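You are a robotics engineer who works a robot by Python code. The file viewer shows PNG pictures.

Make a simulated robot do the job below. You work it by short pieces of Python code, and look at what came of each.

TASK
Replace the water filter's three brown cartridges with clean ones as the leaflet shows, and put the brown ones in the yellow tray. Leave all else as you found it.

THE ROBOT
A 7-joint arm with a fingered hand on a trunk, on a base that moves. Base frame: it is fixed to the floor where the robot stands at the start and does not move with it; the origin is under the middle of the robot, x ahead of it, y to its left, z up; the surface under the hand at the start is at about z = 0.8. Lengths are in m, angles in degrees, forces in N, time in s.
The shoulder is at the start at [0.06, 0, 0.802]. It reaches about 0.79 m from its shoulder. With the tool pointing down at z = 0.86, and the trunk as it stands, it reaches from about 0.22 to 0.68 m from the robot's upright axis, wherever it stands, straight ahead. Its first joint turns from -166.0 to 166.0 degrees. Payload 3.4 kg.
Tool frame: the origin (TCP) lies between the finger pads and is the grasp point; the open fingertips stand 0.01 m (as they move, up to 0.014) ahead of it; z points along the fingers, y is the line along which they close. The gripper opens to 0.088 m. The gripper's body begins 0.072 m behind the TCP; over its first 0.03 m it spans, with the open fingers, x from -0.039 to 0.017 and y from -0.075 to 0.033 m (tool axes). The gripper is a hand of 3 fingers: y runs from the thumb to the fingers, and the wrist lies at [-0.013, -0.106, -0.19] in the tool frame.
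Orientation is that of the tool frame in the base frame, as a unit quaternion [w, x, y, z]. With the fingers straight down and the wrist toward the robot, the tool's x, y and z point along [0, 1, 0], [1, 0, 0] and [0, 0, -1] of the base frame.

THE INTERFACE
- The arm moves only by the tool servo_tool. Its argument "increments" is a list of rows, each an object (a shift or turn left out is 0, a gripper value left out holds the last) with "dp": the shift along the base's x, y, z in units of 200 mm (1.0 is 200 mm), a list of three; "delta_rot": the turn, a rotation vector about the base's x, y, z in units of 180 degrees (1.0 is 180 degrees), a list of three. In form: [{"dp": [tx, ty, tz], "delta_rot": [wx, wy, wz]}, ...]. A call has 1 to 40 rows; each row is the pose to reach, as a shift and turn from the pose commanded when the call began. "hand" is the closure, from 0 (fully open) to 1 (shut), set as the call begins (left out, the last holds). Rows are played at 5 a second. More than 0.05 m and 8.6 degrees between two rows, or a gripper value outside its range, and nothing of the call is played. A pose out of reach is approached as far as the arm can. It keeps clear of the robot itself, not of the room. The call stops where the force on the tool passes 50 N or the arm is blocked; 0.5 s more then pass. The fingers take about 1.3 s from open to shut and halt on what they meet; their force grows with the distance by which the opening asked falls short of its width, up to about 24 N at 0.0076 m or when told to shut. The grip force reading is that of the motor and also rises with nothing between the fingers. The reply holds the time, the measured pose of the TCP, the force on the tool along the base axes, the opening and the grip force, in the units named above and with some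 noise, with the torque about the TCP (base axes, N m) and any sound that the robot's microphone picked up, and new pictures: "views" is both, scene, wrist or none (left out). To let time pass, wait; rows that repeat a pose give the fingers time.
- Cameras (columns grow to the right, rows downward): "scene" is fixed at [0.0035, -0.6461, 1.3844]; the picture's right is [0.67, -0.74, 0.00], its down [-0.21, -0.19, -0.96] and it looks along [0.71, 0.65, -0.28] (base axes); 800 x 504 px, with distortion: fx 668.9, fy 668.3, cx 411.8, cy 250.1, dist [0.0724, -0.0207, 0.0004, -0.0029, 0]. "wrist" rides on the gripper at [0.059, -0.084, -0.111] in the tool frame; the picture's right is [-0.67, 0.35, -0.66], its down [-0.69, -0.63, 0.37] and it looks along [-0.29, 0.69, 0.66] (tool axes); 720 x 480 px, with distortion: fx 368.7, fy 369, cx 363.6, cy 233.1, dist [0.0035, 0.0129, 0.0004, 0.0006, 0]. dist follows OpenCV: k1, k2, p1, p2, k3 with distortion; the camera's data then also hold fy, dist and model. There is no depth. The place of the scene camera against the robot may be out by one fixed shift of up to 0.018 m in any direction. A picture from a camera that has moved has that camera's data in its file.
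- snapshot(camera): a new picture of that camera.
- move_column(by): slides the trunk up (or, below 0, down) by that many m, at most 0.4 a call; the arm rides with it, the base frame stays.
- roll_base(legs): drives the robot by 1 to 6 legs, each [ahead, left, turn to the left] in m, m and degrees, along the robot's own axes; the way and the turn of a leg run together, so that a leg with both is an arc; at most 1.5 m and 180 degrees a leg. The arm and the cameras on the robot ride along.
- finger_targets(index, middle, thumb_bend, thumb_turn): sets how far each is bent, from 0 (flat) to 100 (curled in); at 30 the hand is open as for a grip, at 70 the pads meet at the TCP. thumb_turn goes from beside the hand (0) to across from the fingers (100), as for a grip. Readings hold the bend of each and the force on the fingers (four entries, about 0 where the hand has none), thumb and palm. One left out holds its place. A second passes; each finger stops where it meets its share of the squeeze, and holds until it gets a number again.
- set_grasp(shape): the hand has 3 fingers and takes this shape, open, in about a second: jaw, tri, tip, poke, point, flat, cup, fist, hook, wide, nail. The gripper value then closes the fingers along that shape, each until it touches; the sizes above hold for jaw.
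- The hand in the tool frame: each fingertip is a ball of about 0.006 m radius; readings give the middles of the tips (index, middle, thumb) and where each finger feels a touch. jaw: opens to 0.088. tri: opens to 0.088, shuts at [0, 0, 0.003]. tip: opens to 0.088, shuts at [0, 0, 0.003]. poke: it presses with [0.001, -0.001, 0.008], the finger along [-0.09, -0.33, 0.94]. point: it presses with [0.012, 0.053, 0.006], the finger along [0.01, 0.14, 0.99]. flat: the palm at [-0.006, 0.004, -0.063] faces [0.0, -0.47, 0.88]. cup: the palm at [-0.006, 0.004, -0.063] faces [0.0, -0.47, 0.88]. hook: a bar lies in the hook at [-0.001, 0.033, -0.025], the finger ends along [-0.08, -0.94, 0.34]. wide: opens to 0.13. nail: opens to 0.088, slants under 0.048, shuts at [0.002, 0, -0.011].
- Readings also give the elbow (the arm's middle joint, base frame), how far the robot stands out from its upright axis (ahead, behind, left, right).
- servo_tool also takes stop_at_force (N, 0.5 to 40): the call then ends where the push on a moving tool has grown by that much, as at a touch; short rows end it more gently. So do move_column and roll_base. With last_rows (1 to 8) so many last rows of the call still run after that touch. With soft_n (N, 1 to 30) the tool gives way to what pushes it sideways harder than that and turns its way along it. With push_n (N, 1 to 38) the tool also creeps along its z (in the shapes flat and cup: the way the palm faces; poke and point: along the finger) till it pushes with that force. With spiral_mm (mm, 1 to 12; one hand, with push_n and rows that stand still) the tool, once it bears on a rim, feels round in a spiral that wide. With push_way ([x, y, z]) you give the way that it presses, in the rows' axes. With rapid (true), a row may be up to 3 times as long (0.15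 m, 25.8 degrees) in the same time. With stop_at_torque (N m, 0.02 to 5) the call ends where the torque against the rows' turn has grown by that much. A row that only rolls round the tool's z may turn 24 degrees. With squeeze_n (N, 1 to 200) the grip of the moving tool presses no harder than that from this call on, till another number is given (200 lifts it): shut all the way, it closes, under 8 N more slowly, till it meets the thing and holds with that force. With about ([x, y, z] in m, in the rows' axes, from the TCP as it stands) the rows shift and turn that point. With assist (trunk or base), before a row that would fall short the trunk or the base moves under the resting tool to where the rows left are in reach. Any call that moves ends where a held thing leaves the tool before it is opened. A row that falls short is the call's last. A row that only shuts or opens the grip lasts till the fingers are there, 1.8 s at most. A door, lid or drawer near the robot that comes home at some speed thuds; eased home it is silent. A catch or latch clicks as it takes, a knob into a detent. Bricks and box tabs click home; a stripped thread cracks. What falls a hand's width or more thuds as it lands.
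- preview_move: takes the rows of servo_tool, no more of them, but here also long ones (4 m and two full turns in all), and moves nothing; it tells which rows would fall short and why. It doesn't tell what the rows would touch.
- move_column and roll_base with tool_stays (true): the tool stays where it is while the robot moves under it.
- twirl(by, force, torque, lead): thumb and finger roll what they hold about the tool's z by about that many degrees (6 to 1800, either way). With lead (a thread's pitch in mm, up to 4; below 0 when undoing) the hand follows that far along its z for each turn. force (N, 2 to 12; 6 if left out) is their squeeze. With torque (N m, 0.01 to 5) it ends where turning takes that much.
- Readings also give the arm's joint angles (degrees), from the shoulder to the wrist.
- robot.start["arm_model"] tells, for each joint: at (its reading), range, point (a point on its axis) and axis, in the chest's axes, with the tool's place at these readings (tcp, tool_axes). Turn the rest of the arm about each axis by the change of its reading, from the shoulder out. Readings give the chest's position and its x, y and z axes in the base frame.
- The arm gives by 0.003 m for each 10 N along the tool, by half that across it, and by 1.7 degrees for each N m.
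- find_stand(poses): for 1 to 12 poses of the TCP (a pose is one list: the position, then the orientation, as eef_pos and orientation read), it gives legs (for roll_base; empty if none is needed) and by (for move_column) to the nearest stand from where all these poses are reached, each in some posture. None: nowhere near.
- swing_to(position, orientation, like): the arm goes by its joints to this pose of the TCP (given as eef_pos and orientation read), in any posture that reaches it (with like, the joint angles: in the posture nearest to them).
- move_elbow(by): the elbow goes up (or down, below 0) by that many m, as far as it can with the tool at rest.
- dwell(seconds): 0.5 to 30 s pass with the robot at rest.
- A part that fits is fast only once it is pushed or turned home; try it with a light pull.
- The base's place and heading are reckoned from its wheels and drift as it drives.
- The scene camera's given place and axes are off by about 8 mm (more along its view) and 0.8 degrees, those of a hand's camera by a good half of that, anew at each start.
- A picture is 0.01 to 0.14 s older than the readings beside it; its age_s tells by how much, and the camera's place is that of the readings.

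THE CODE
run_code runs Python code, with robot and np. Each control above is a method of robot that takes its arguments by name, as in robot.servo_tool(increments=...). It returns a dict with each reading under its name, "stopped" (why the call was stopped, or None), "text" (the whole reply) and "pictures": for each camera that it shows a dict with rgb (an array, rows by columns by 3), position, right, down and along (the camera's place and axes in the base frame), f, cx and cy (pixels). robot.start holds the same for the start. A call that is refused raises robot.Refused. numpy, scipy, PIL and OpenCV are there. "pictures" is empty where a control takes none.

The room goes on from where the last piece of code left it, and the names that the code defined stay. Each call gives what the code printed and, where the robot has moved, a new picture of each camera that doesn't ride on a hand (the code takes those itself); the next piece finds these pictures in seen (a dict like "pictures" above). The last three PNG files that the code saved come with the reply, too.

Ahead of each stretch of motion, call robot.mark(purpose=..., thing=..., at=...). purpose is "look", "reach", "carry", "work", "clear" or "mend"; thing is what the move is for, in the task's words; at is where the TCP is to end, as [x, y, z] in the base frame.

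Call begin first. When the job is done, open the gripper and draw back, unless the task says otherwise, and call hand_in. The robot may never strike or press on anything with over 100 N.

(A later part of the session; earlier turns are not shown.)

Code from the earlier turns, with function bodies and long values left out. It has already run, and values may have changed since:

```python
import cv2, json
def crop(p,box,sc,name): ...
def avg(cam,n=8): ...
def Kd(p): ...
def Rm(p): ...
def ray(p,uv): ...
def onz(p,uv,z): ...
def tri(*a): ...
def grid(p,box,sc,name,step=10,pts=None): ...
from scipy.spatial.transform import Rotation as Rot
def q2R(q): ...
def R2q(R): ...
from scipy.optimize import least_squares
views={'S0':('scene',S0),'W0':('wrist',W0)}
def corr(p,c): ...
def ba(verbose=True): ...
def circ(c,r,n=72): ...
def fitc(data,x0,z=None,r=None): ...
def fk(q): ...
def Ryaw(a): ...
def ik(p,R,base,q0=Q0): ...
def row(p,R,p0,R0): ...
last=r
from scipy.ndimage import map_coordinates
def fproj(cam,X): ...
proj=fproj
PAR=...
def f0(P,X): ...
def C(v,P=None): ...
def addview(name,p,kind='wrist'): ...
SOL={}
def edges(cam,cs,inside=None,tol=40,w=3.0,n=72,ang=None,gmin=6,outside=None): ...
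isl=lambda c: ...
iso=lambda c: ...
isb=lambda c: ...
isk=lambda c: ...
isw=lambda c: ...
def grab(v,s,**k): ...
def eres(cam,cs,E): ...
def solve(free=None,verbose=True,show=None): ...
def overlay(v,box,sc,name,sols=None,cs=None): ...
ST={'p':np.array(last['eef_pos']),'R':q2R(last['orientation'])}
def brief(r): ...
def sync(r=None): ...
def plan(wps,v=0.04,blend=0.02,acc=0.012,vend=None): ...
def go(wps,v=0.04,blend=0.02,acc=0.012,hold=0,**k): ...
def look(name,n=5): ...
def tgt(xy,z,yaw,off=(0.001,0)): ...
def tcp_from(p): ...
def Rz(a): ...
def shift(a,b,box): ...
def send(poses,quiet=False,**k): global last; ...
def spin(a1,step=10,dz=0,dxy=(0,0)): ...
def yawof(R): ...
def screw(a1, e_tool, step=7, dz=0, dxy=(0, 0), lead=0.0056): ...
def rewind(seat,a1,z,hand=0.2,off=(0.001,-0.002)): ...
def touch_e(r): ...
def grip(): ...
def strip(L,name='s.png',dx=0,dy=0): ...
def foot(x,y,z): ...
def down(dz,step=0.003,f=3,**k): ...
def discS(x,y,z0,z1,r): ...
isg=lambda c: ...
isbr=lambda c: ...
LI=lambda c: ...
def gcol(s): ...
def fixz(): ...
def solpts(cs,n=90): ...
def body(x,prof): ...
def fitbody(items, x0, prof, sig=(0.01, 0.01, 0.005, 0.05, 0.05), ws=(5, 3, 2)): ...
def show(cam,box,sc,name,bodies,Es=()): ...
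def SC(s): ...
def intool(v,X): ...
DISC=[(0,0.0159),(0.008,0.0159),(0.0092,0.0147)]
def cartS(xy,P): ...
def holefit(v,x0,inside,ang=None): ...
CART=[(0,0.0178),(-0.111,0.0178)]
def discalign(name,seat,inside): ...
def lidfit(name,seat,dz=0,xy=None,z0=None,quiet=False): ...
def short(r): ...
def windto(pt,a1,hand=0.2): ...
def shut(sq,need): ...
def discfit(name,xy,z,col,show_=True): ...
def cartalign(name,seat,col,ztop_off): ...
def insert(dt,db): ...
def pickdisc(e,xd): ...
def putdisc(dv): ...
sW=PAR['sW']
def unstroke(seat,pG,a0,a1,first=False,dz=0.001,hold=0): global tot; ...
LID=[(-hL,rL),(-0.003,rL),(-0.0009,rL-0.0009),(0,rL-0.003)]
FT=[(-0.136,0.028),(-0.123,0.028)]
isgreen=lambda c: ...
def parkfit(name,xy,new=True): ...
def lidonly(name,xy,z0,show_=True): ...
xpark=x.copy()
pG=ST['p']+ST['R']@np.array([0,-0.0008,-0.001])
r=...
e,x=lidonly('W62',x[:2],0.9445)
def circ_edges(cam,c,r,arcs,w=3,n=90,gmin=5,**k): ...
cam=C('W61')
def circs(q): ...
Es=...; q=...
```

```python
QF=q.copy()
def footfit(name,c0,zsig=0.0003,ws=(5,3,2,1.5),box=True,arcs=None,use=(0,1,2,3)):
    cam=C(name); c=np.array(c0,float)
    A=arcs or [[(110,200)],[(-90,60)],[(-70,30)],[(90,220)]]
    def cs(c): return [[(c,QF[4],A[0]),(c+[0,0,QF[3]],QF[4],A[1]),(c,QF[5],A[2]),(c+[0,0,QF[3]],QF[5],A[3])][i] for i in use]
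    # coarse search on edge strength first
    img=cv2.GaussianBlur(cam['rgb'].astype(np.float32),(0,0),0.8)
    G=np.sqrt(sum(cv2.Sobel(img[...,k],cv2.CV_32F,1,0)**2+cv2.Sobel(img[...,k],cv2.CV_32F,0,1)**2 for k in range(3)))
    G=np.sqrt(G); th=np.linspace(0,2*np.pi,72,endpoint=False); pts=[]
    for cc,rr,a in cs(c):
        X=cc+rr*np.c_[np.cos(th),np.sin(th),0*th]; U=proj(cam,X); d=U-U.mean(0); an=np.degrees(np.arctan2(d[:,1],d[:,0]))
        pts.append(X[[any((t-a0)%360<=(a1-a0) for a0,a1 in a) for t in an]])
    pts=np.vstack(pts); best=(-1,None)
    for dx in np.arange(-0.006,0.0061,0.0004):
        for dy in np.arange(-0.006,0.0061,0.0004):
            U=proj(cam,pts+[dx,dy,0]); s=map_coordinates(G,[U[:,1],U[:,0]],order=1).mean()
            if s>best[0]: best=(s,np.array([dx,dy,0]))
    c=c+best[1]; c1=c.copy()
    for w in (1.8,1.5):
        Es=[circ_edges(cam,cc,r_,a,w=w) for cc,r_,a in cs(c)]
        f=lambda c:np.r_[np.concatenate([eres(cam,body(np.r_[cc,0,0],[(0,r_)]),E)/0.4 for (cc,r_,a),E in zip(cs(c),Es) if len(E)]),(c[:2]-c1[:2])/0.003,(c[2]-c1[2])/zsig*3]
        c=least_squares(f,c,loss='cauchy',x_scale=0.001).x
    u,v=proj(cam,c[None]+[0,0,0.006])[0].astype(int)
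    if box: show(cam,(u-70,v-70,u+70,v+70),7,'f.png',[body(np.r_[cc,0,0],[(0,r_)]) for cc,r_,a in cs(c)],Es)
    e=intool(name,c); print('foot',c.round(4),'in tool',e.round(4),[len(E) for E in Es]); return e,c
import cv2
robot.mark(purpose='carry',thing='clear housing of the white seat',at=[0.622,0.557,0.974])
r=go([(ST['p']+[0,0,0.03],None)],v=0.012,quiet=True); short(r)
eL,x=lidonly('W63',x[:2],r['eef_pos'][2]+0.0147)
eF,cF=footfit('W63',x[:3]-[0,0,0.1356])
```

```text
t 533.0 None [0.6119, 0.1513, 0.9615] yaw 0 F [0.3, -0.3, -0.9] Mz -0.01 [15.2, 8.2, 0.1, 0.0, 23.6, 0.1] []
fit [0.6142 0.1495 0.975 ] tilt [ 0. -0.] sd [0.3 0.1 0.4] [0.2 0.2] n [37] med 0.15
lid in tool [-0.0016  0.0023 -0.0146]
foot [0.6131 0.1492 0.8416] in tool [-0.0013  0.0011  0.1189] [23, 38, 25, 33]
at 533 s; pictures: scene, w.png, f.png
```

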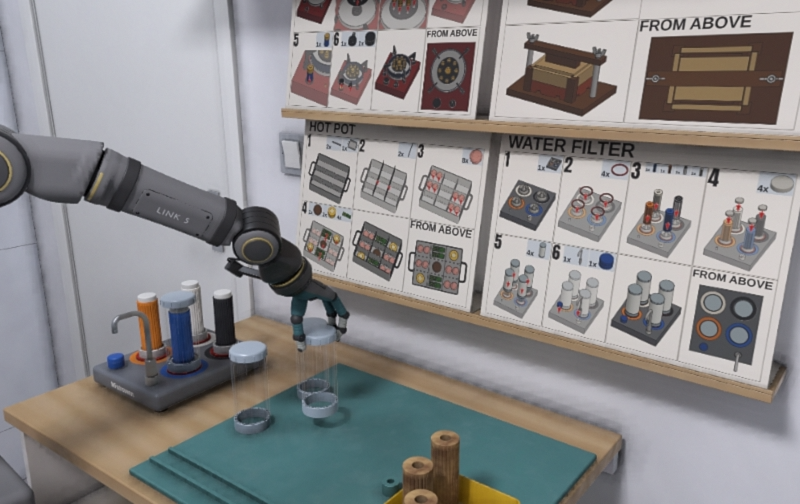

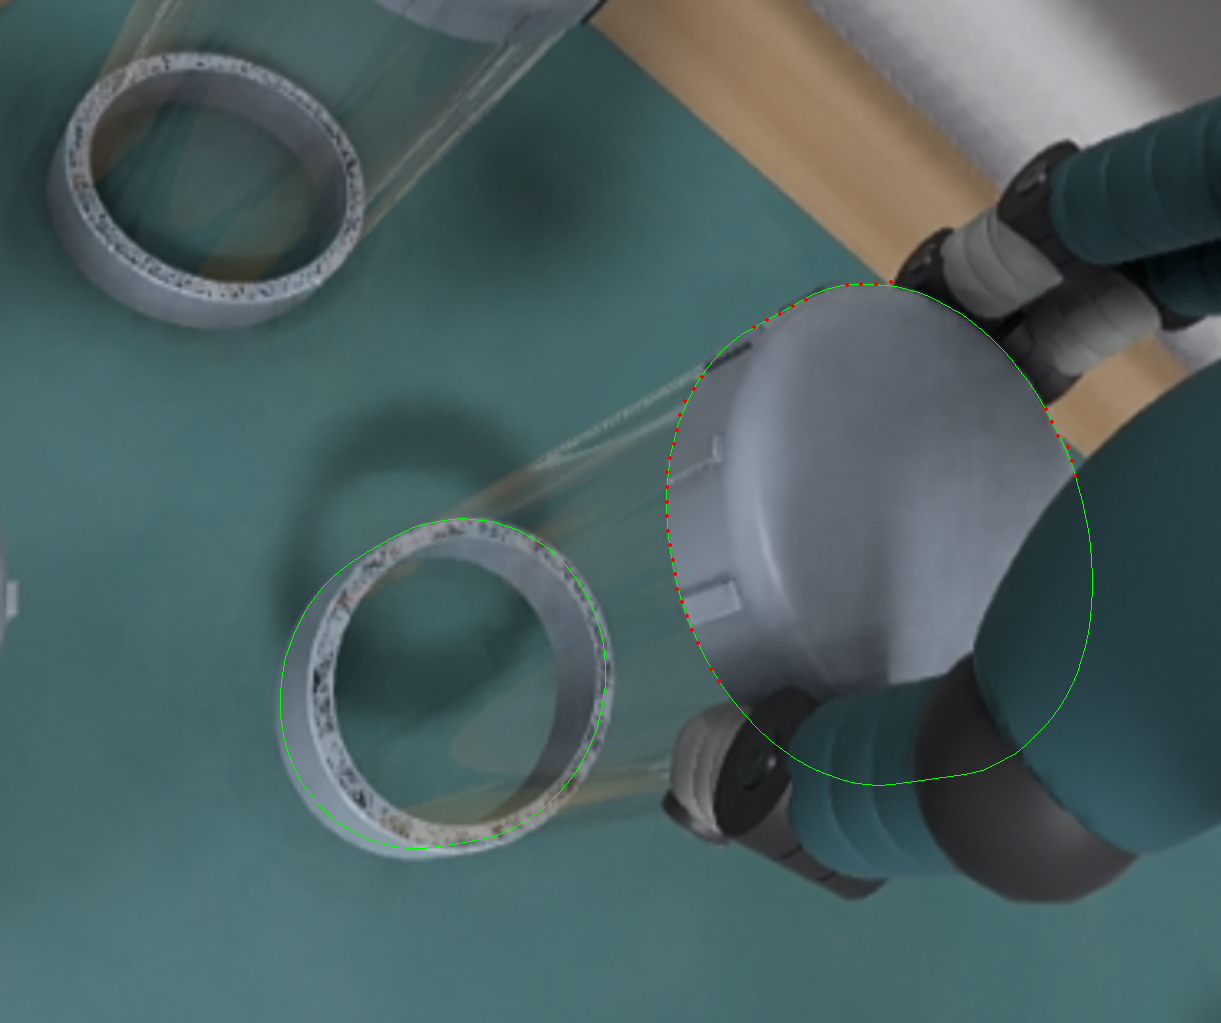

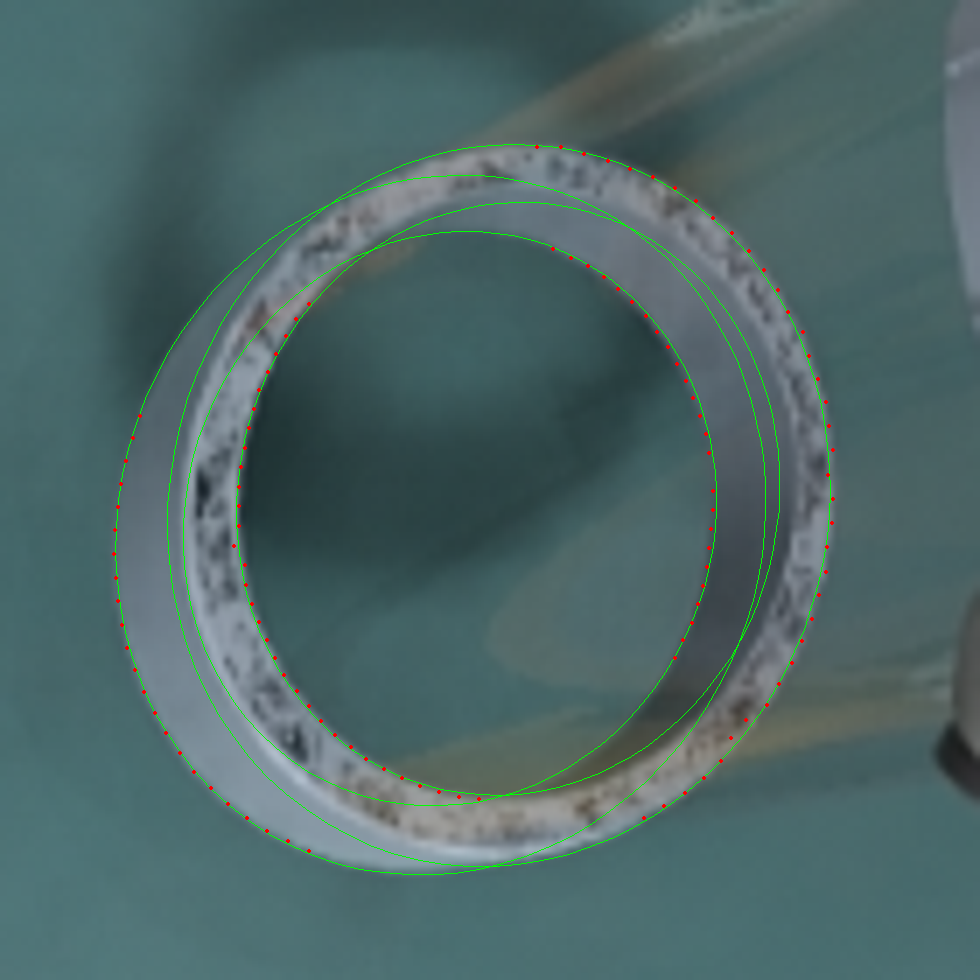

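```python
cam=C('W63'); pc,Rc=tcp_from(views['W63'][1]); zf=x[2]-0.1356
q=np.r_[cF[:2],zf,QF[3:]]
for w in (2,1.5):
    Es=[circ_edges(cam,c,r_,a,w=w) for c,r_,a in circs(q)]
    f=lambda q:np.r_[np.concatenate([eres(cam,body(np.r_[c,0,0],[(0,r_)]),E)/0.4 for (c,r_,a),E in zip(circs(q),Es) if len(E)]),(q[2]-zf)/0.00002]
    q=least_squares(f,q,loss='linear',x_scale=0.001).x
print(q.round(4)); QF=q.copy(); eF=intool('W63',q[:3]); print(eF)
eH=(eF[:2]*2+eL[:2])/3
p0=ST['p'].copy(); pT=tgt(sW,1.097,40,-eH)
wps=[(p0+[0,0.004,0.10],4,0.035),(np.r_[p0[0]+0.002,p0[1]+0.07,1.112],8,0.04),(np.r_[pT[:2]+[0,-0.02],1.112],38,0.04),(pT,40,0.015)]
ps=plan(wps,blend=0.025)
pv=robot.preview_move(increments=[row(p,R,ST['p'],ST['R']) for p,R in ps]); print(pv['text'][:400],len(ps))
print(np.array([p for p,R in ps]).round(3)[:14])
```

```text
[0.6138 0.1487 0.8394 0.0111 0.0293 0.0239]
[-0.00184667  0.00179937  0.12101469]
every row is in reach
fingertips at the last pose, as now bent (base frame): [[0.64, 0.581, 1.093], [0.649, 0.568, 1.094], [0.597, 0.537, 1.094]] 17
[[0.61  0.152 0.972]
 [0.61  0.153 0.994]
 [0.61  0.154 1.027]
 [0.61  0.159 1.058]
 [0.611 0.185 1.083]
 [0.612 0.215 1.106]
 [0.613 0.252 1.112]
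 [0.613 0.29  1.112]
 [0.614 0.329 1.112]
 [0.615 0.367 1.112]
 [0.616 0.406 1.112]
 [0.617 0.444 1.112]
 [0.618 0.483 1.112]
 [0.619 0.515 1.112]]
at 533 s; pictures: scene
```

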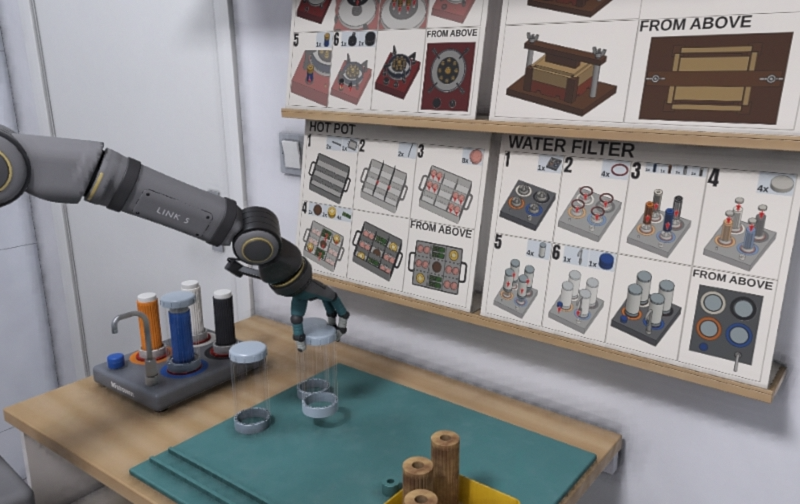

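```python
r=send(ps+[ps[-1]],quiet=True); short(r)
def overcheck(name,seat):
    W=look(name,4); S=avg('scene',10); pc,Rc=tcp_from(W)
    c=pc+Rc@eF; l=pc+Rc@eL; xy=PAR['s'+seat]
    print('foot-seat',((c[:2]-xy)*1000).round(1),'foot z',c[2].round(4),'lid-seat',((l[:2]-xy)*1000).round(1))
    B=[body(np.r_[c,0,0],[(0,QF[4]),(QF[3],QF[4])]),body(np.r_[c,0,0],[(0,QF[5])]),body(np.r_[xy,0.9506,0,0],DISC),body(np.r_[xy,0.9506,0,0],CART),SOL['ring'+seat](PAR)]
    show(C(name),(110,260,330,450),5,'w.png',B)
    u,v=proj(SC(S),c[None])[0].astype(int)
    show(SC(S),(u-35,v-30,u+35,v+35),12,'s.png',B)
    return c
c=overcheck('W64','W')
```

```text
t 537.7 None [0.6209, 0.557, 1.0982] yaw 40 F [-0.6, -0.1, -0.5] Mz 0.02 [15.2, 9.7, 0.0, 0.0, 23.8, 0.0] []
foot-seat [ 1.  -0.3] foot z 0.9774 lid-seat [1.3 0.3]
at 538 s; pictures: scene, w.png, s.png
```

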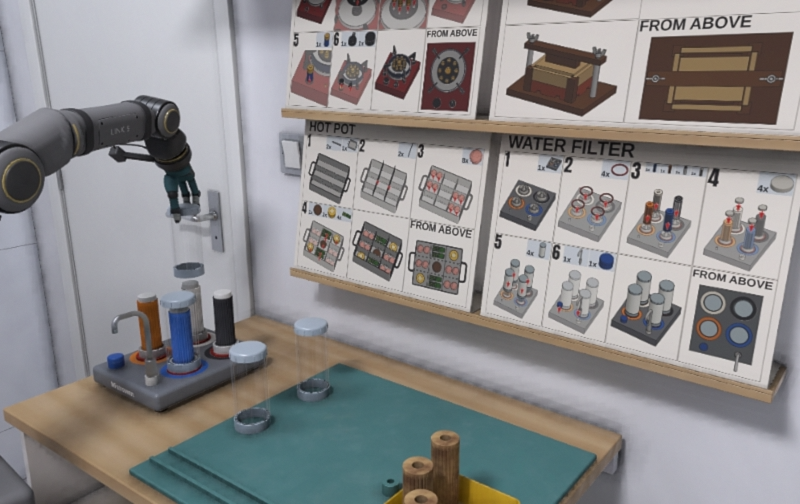

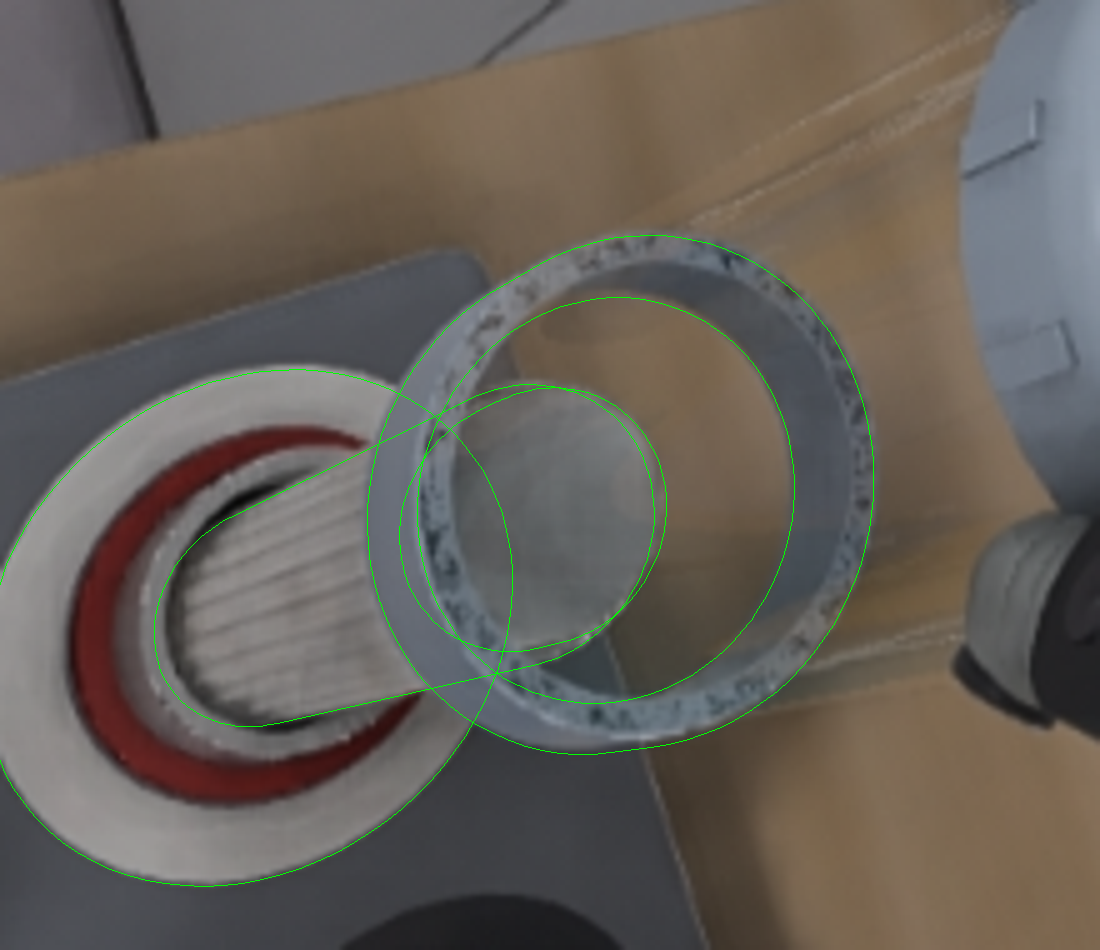

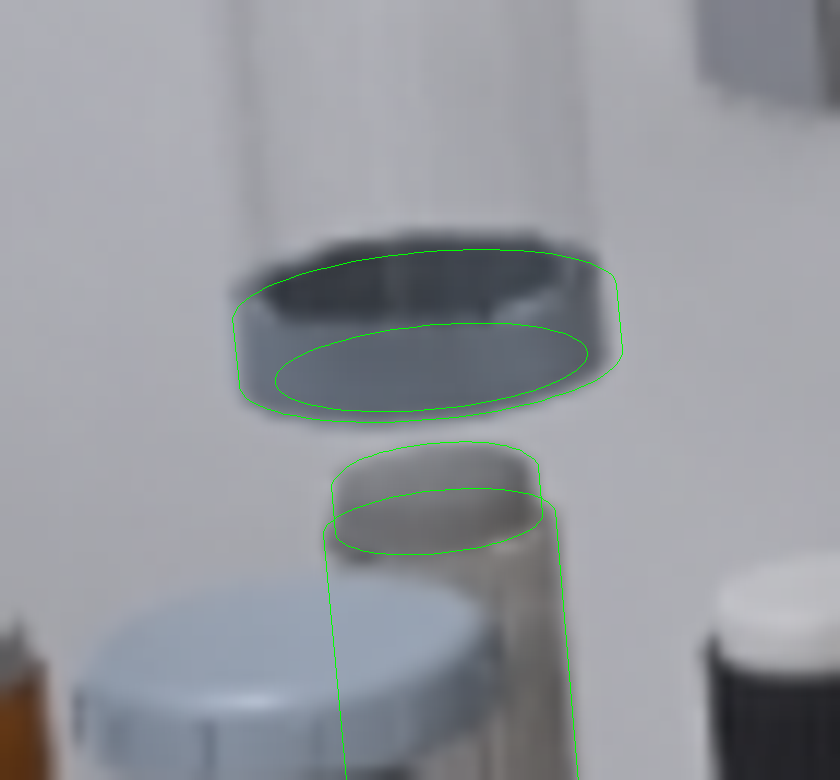

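```python
def lowerpath(axis_xy,z1,a1,n=22,u0=0.3):
    a0=yawof(ST['R']); z0=ST['p'][2]; e3=np.r_[eH,0]; ax0=(ST['p']+ST['R']@e3)[:2]; out=[]
    for i in range(1,n+1):
        t=i/n; s=np.clip((t-u0)/(1-u0),0,1); s=s*s*(3-2*s)*0.5+s*0.5
        R=Ryaw(a0+(a1-a0)*s); ax=ax0+(np.array(axis_xy)-ax0)*min(1,i/2)
        out.append((np.r_[ax,z0+(z1-z0)*t]-R@e3,R))
    return out
ps=lowerpath(np.array(sW[:2])+[-0.0008,0.0],0.985,82)
pv=robot.preview_move(increments=[row(p,R,ST['p'],ST['R']) for p,R in ps]); print(pv['text'][:200])
if 'every row' in pv['text']:
    r=send(ps,stop_at_force=4,quiet=True); short(r); print(r['joint angles'])
    c=overcheck('W65','W')
```

```text
every row is in reach
fingertips at the last pose, as now bent (base frame): [[0.619, 0.586, 0.981], [0.633, 0.583, 0.982], [0.616, 0.525, 0.982]]
   t 542.8 None [0.6199, 0.5536, 0.9849] yaw 82 F [-0.3, 0.3, -1.3] Mz -0.03 [15.7, 8.9, 0.1, 0.0, 23.9, 0.0] []
[-5.3, 55.6, 28.0, 42.4, 10.4, 67.7, -65.6]
foot-seat [-0.3 -2. ] foot z 0.8623 lid-seat [-0.1 -1. ]
at 543 s; pictures: scene, w.png, s.png
```

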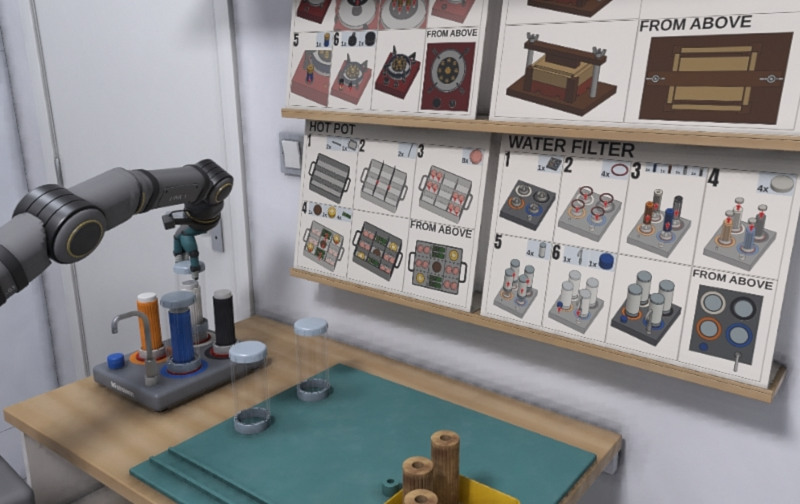

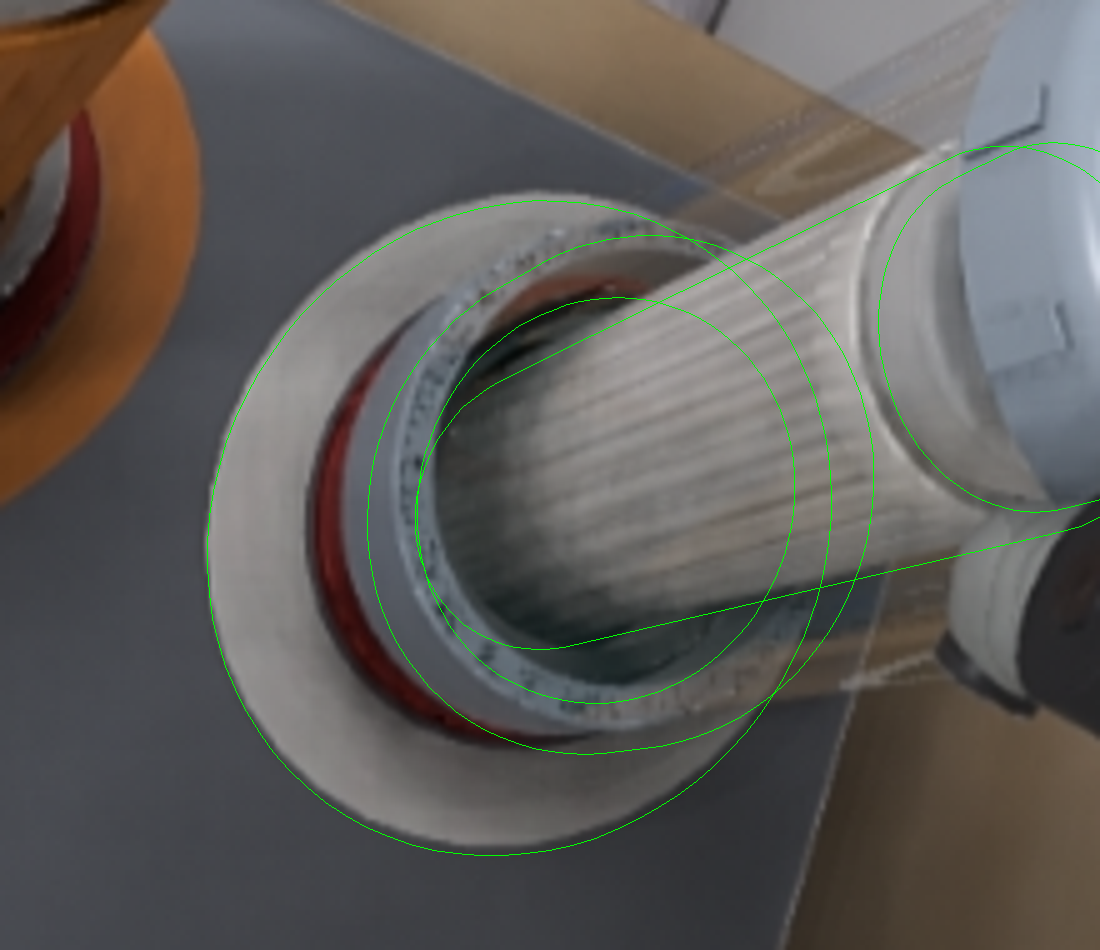

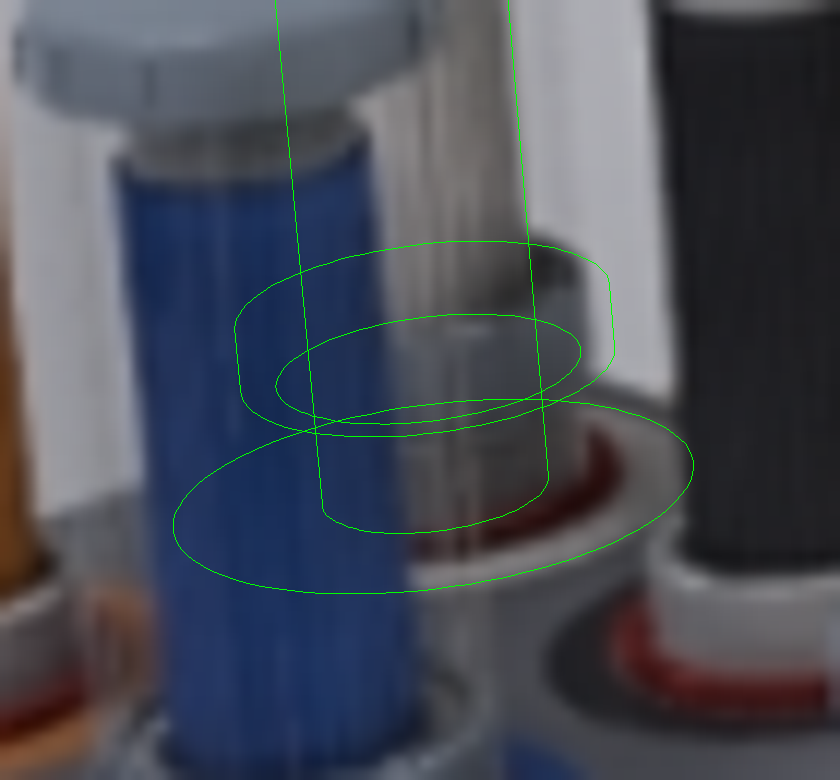

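```python
def ringfit(name,seat):
    xy=PAR['s'+seat]
    xr,Er=fitbody([(C(name),dict(inside=gcol('ring'+seat),n=120,outside=lambda c:np.ptp(c)<22,ang=[(60,270)]))],[*xy,PAR['ring'][0],0,0],[(0,PAR['ring'][1])],sig=(.005,.005,.0003,.001,.001),ws=(4,3,2))
    return xr,Er
def footring(name,seat,use=(0,3)):
    pc,Rc=tcp_from(views[name][1])
    e,c=footfit(name,pc+Rc@eF,zsig=0.0001,use=use,arcs=[[(100,215)],[(-90,60)],[(-70,30)],[(90,215)]])
    xr,Er=ringfit(name,seat)
    x,E=fitbody([(C(name),dict(inside=lambda c:c[2]>c[0]+4 and c.max()>70,n=100,ang=[(140,300)]))],[*(pc+Rc@eL),0,0],LID,sig=(.005,.005,.0004,.003,.003),ws=(4,3,2))
    show(C(name),(110,200,400,450),4,'w.png',[body(np.r_[c,0,0],[(0,QF[4]),(QF[3],QF[4])]),body(xr,[(0,PAR['ring'][1])]),body(x,LID)],Er+E)
    print('foot-ring',((c-xr[:3])*1000).round(1),'lid-ring',((x[:3]-xr[:3])*1000).round(1),'lid in tool',intool(name,x[:3]).round(4))
    return c-xr[:3],x[:3]-xr[:3]
dF,dL=footring('W65','W')
print(last['touch'],last['fingertips'],last['bend'])
```

```text
foot [0.6184 0.5551 0.8623] in tool [0.0015 0.0017 0.121 ] [29, 29]
fit [0.6212 0.5576 0.8392] tilt [0. 0.] sd [0.1 0.1 0.3] [0.1 0.1] n [65] med 0.09
fit [0.6217 0.5559 0.9978] tilt [-0.  0.] sd [0.1 0.2 0.3] [0.2 0.2] n [40] med 0.19
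foot-ring [-2.9 -2.5 23.1] lid-ring [  0.4  -1.7 158.7] lid in tool [-0.0014  0.0025 -0.0146]
[[0.0053, 0.0283, 0.0032], [-0.0084, 0.0275, 0.0041], [0.0022, -0.0267, 0.0024]] [[0.0059, 0.0303, 0.0031], [-0.0088, 0.0308, 0.0037], [0.0019, -0.0312, 0.0039]] [47.0, 48.0, 55.0, 99.0]
at 543 s; pictures: f.png, w.png
```

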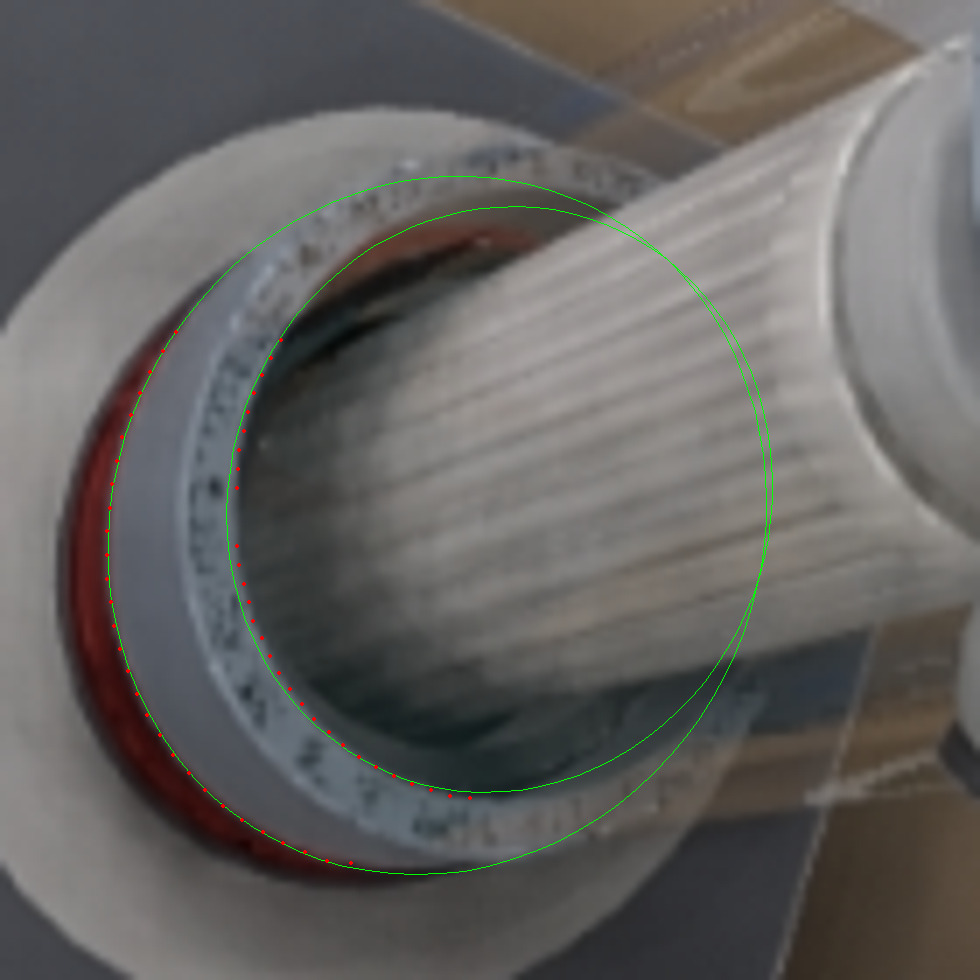

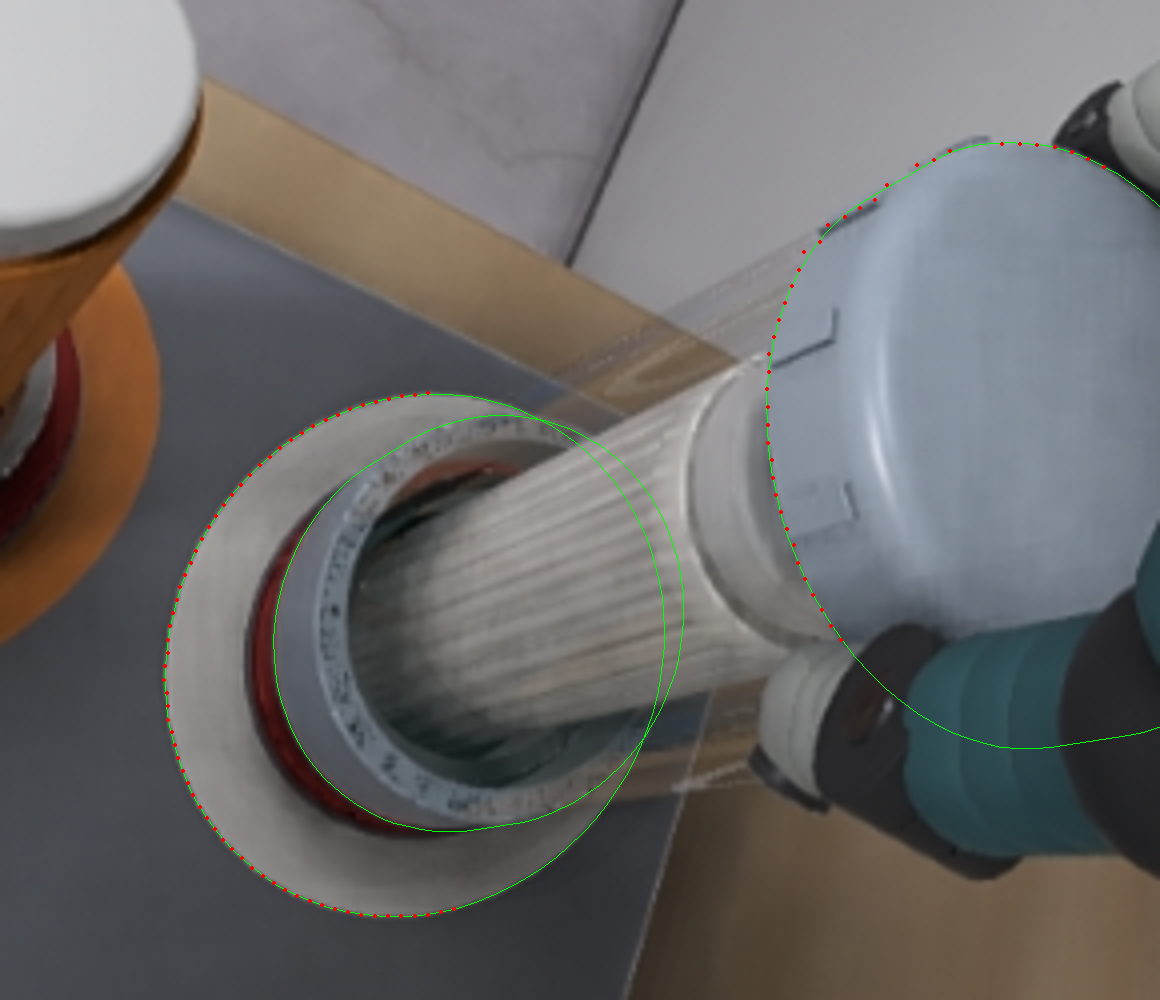

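```python
def seatdown(dF,dL,depth=0.017,f=4):
    ax=(dL-dF)/np.linalg.norm(dL-dF); rv=np.cross(ax,[0,0,1.]); print('tilt',np.degrees(np.linalg.norm(rv)).round(2))
    l0=ST['p']+ST['R']@eL; R0=ST['R']; ps=[]
    for d,t in [(0.001,0.6),(0.002,1),(0.004,1)]+[(d,1) for d in np.arange(0.006,depth+1e-6,0.0015)]:
        R=Rot.from_rotvec(rv*t).as_matrix()@R0
        ps.append((l0+np.r_[-dL[:2]*t,-d]-R@eL,R))
    r=send(ps,stop_at_force=f,quiet=True); short(r); print(r['moment']); return r
r=seatdown(dF,dL)
look('W66',4); dF,dL=footring('W66','W')
```

```text
tilt 1.44
   t 545.5 stopped in row 11: the force on the tool changed by as much as was asked; the commanded pose now lies on the row's line, as far along as the tool got [0.6206, 0.5565, 0.9733] yaw 82 F [0.4, 1.5, 1.1] Mz -0.03 [15.8, 9.7, 0.0, 0.1, 23.1, 0.0] []
[0.01, -0.02, -0.03]
foot [0.6229 0.559  0.8519] in tool [-0.0003  0.0018  0.121 ] [29, 30]
fit [0.6219 0.5581 0.8403] tilt [ 0. -0.] sd [0.1 0.1 0.4] [0.1 0.1] n [69] med 0.06
fit [0.6223 0.5583 0.9877] tilt [-0. -0.] sd [0.2 0.3 0.4] [0.2 0.2] n [34] med 0.19
foot-ring [ 1.   0.9 11.6] lid-ring [  0.4   0.2 147.5] lid in tool [-0.0023  0.0025 -0.0148]
at 546 s; pictures: scene, f.png, w.png
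```

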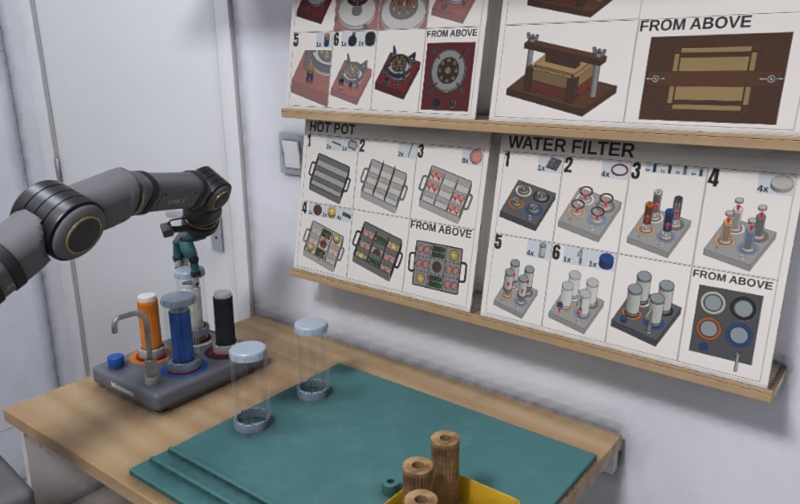

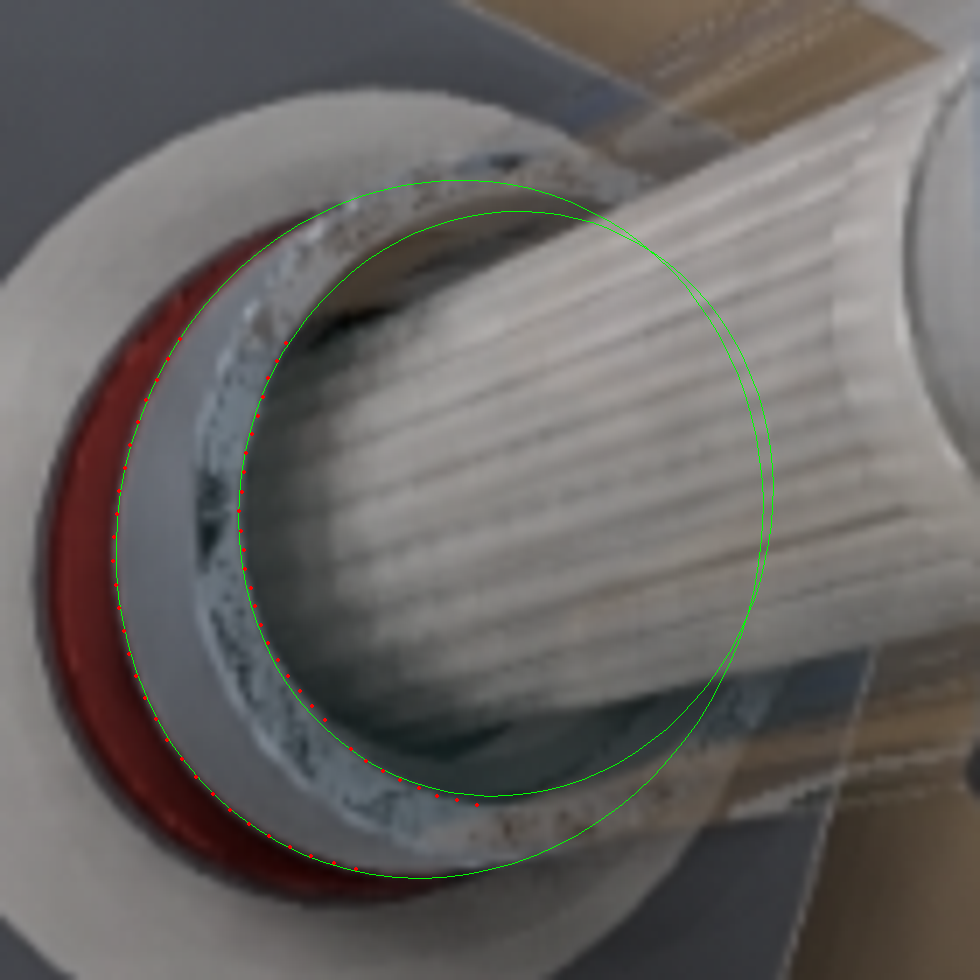

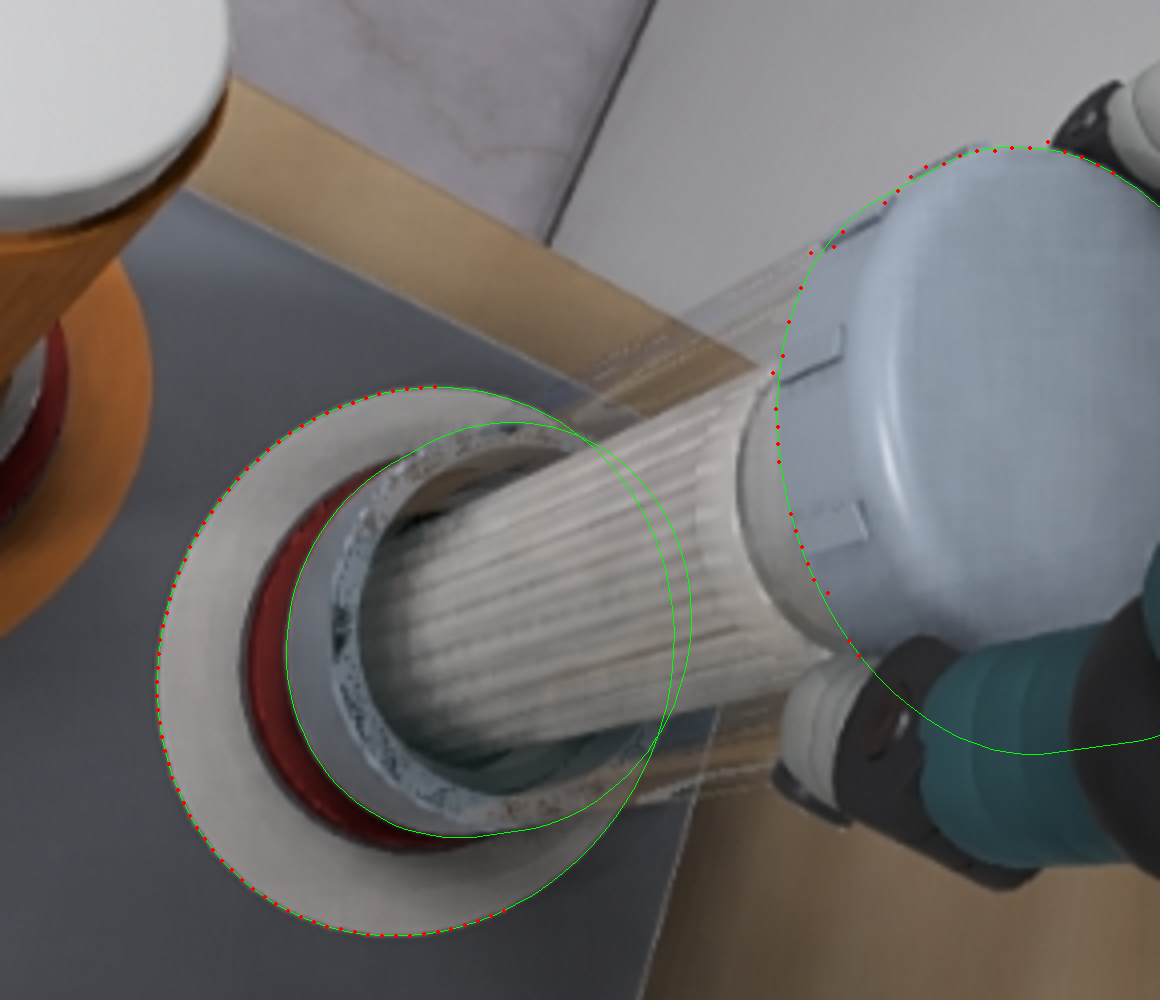

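```python
def inpath(a1,eLid,dz=0,step=9,lead=0.003):
    l0=ST['p']+ST['R']@eLid; a0=yawof(ST['R']); rv=Rot.from_matrix(Ryaw(a0).T@ST['R']).as_rotvec()
    n=int(np.ceil(abs(a1-a0)/step*1.25))+1; u=np.linspace(0,1,n+1)[1:]; tr=0.2
    s=np.where(u<tr,u*u/(2*tr*(1-tr)),np.where(u>1-tr,1-(1-u)**2/(2*tr*(1-tr)),(u-tr/2)/(1-tr)))
    out=[]
    for t in s:
        R=Ryaw(a0+(a1-a0)*t)@Rot.from_rotvec(rv*(1-t)).as_matrix()
        out.append((l0+[0,0,dz*min(1,3*t)+lead*(a1-a0)/360*t]-R@eLid,R))
    return out
robot.mark(purpose='work',thing='clear housing of the white seat',at=[0.622,0.557,0.9645])
tot=0; a0=yawof(ST['R'])
r=send(inpath(-40,np.array([-0.002,0.002,-0.0146]),dz=-0.0005),stop_at_torque=0.4,quiet=True); short(r); print(r['moment'])
tot+=a0-yawof(ST['R'])
look('W67',4); dF,dL=footring('W67','W')
```

```text
t 549.7 None [0.6224, 0.5585, 0.9721] yaw -40 F [-1.8, -3.3, -1.7] Mz 0.06 [15.8, 8.7, 0.0, 0.0, 23.9, 0.0] []
[-0.02, -0.06, 0.06]
foot [0.622  0.5555 0.8502] in tool [-0.0023  0.0019  0.121 ] [29, 30]
fit [0.6217 0.5567 0.8392] tilt [ 0. -0.] sd [0.  0.1 0.3] [0.1 0.1] n [64] med 0.06
fit [0.6217 0.5565 0.9861] tilt [-0.   0.1] sd [0.2 0.3 0.4] [0.2 0.2] n [37] med 0.22
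foot-ring [ 0.3 -1.2 10.9] lid-ring [ -0.   -0.2 146.8] lid in tool [-0.002   0.0018 -0.0149]
at 550 s; pictures: scene, f.png, w.png
```

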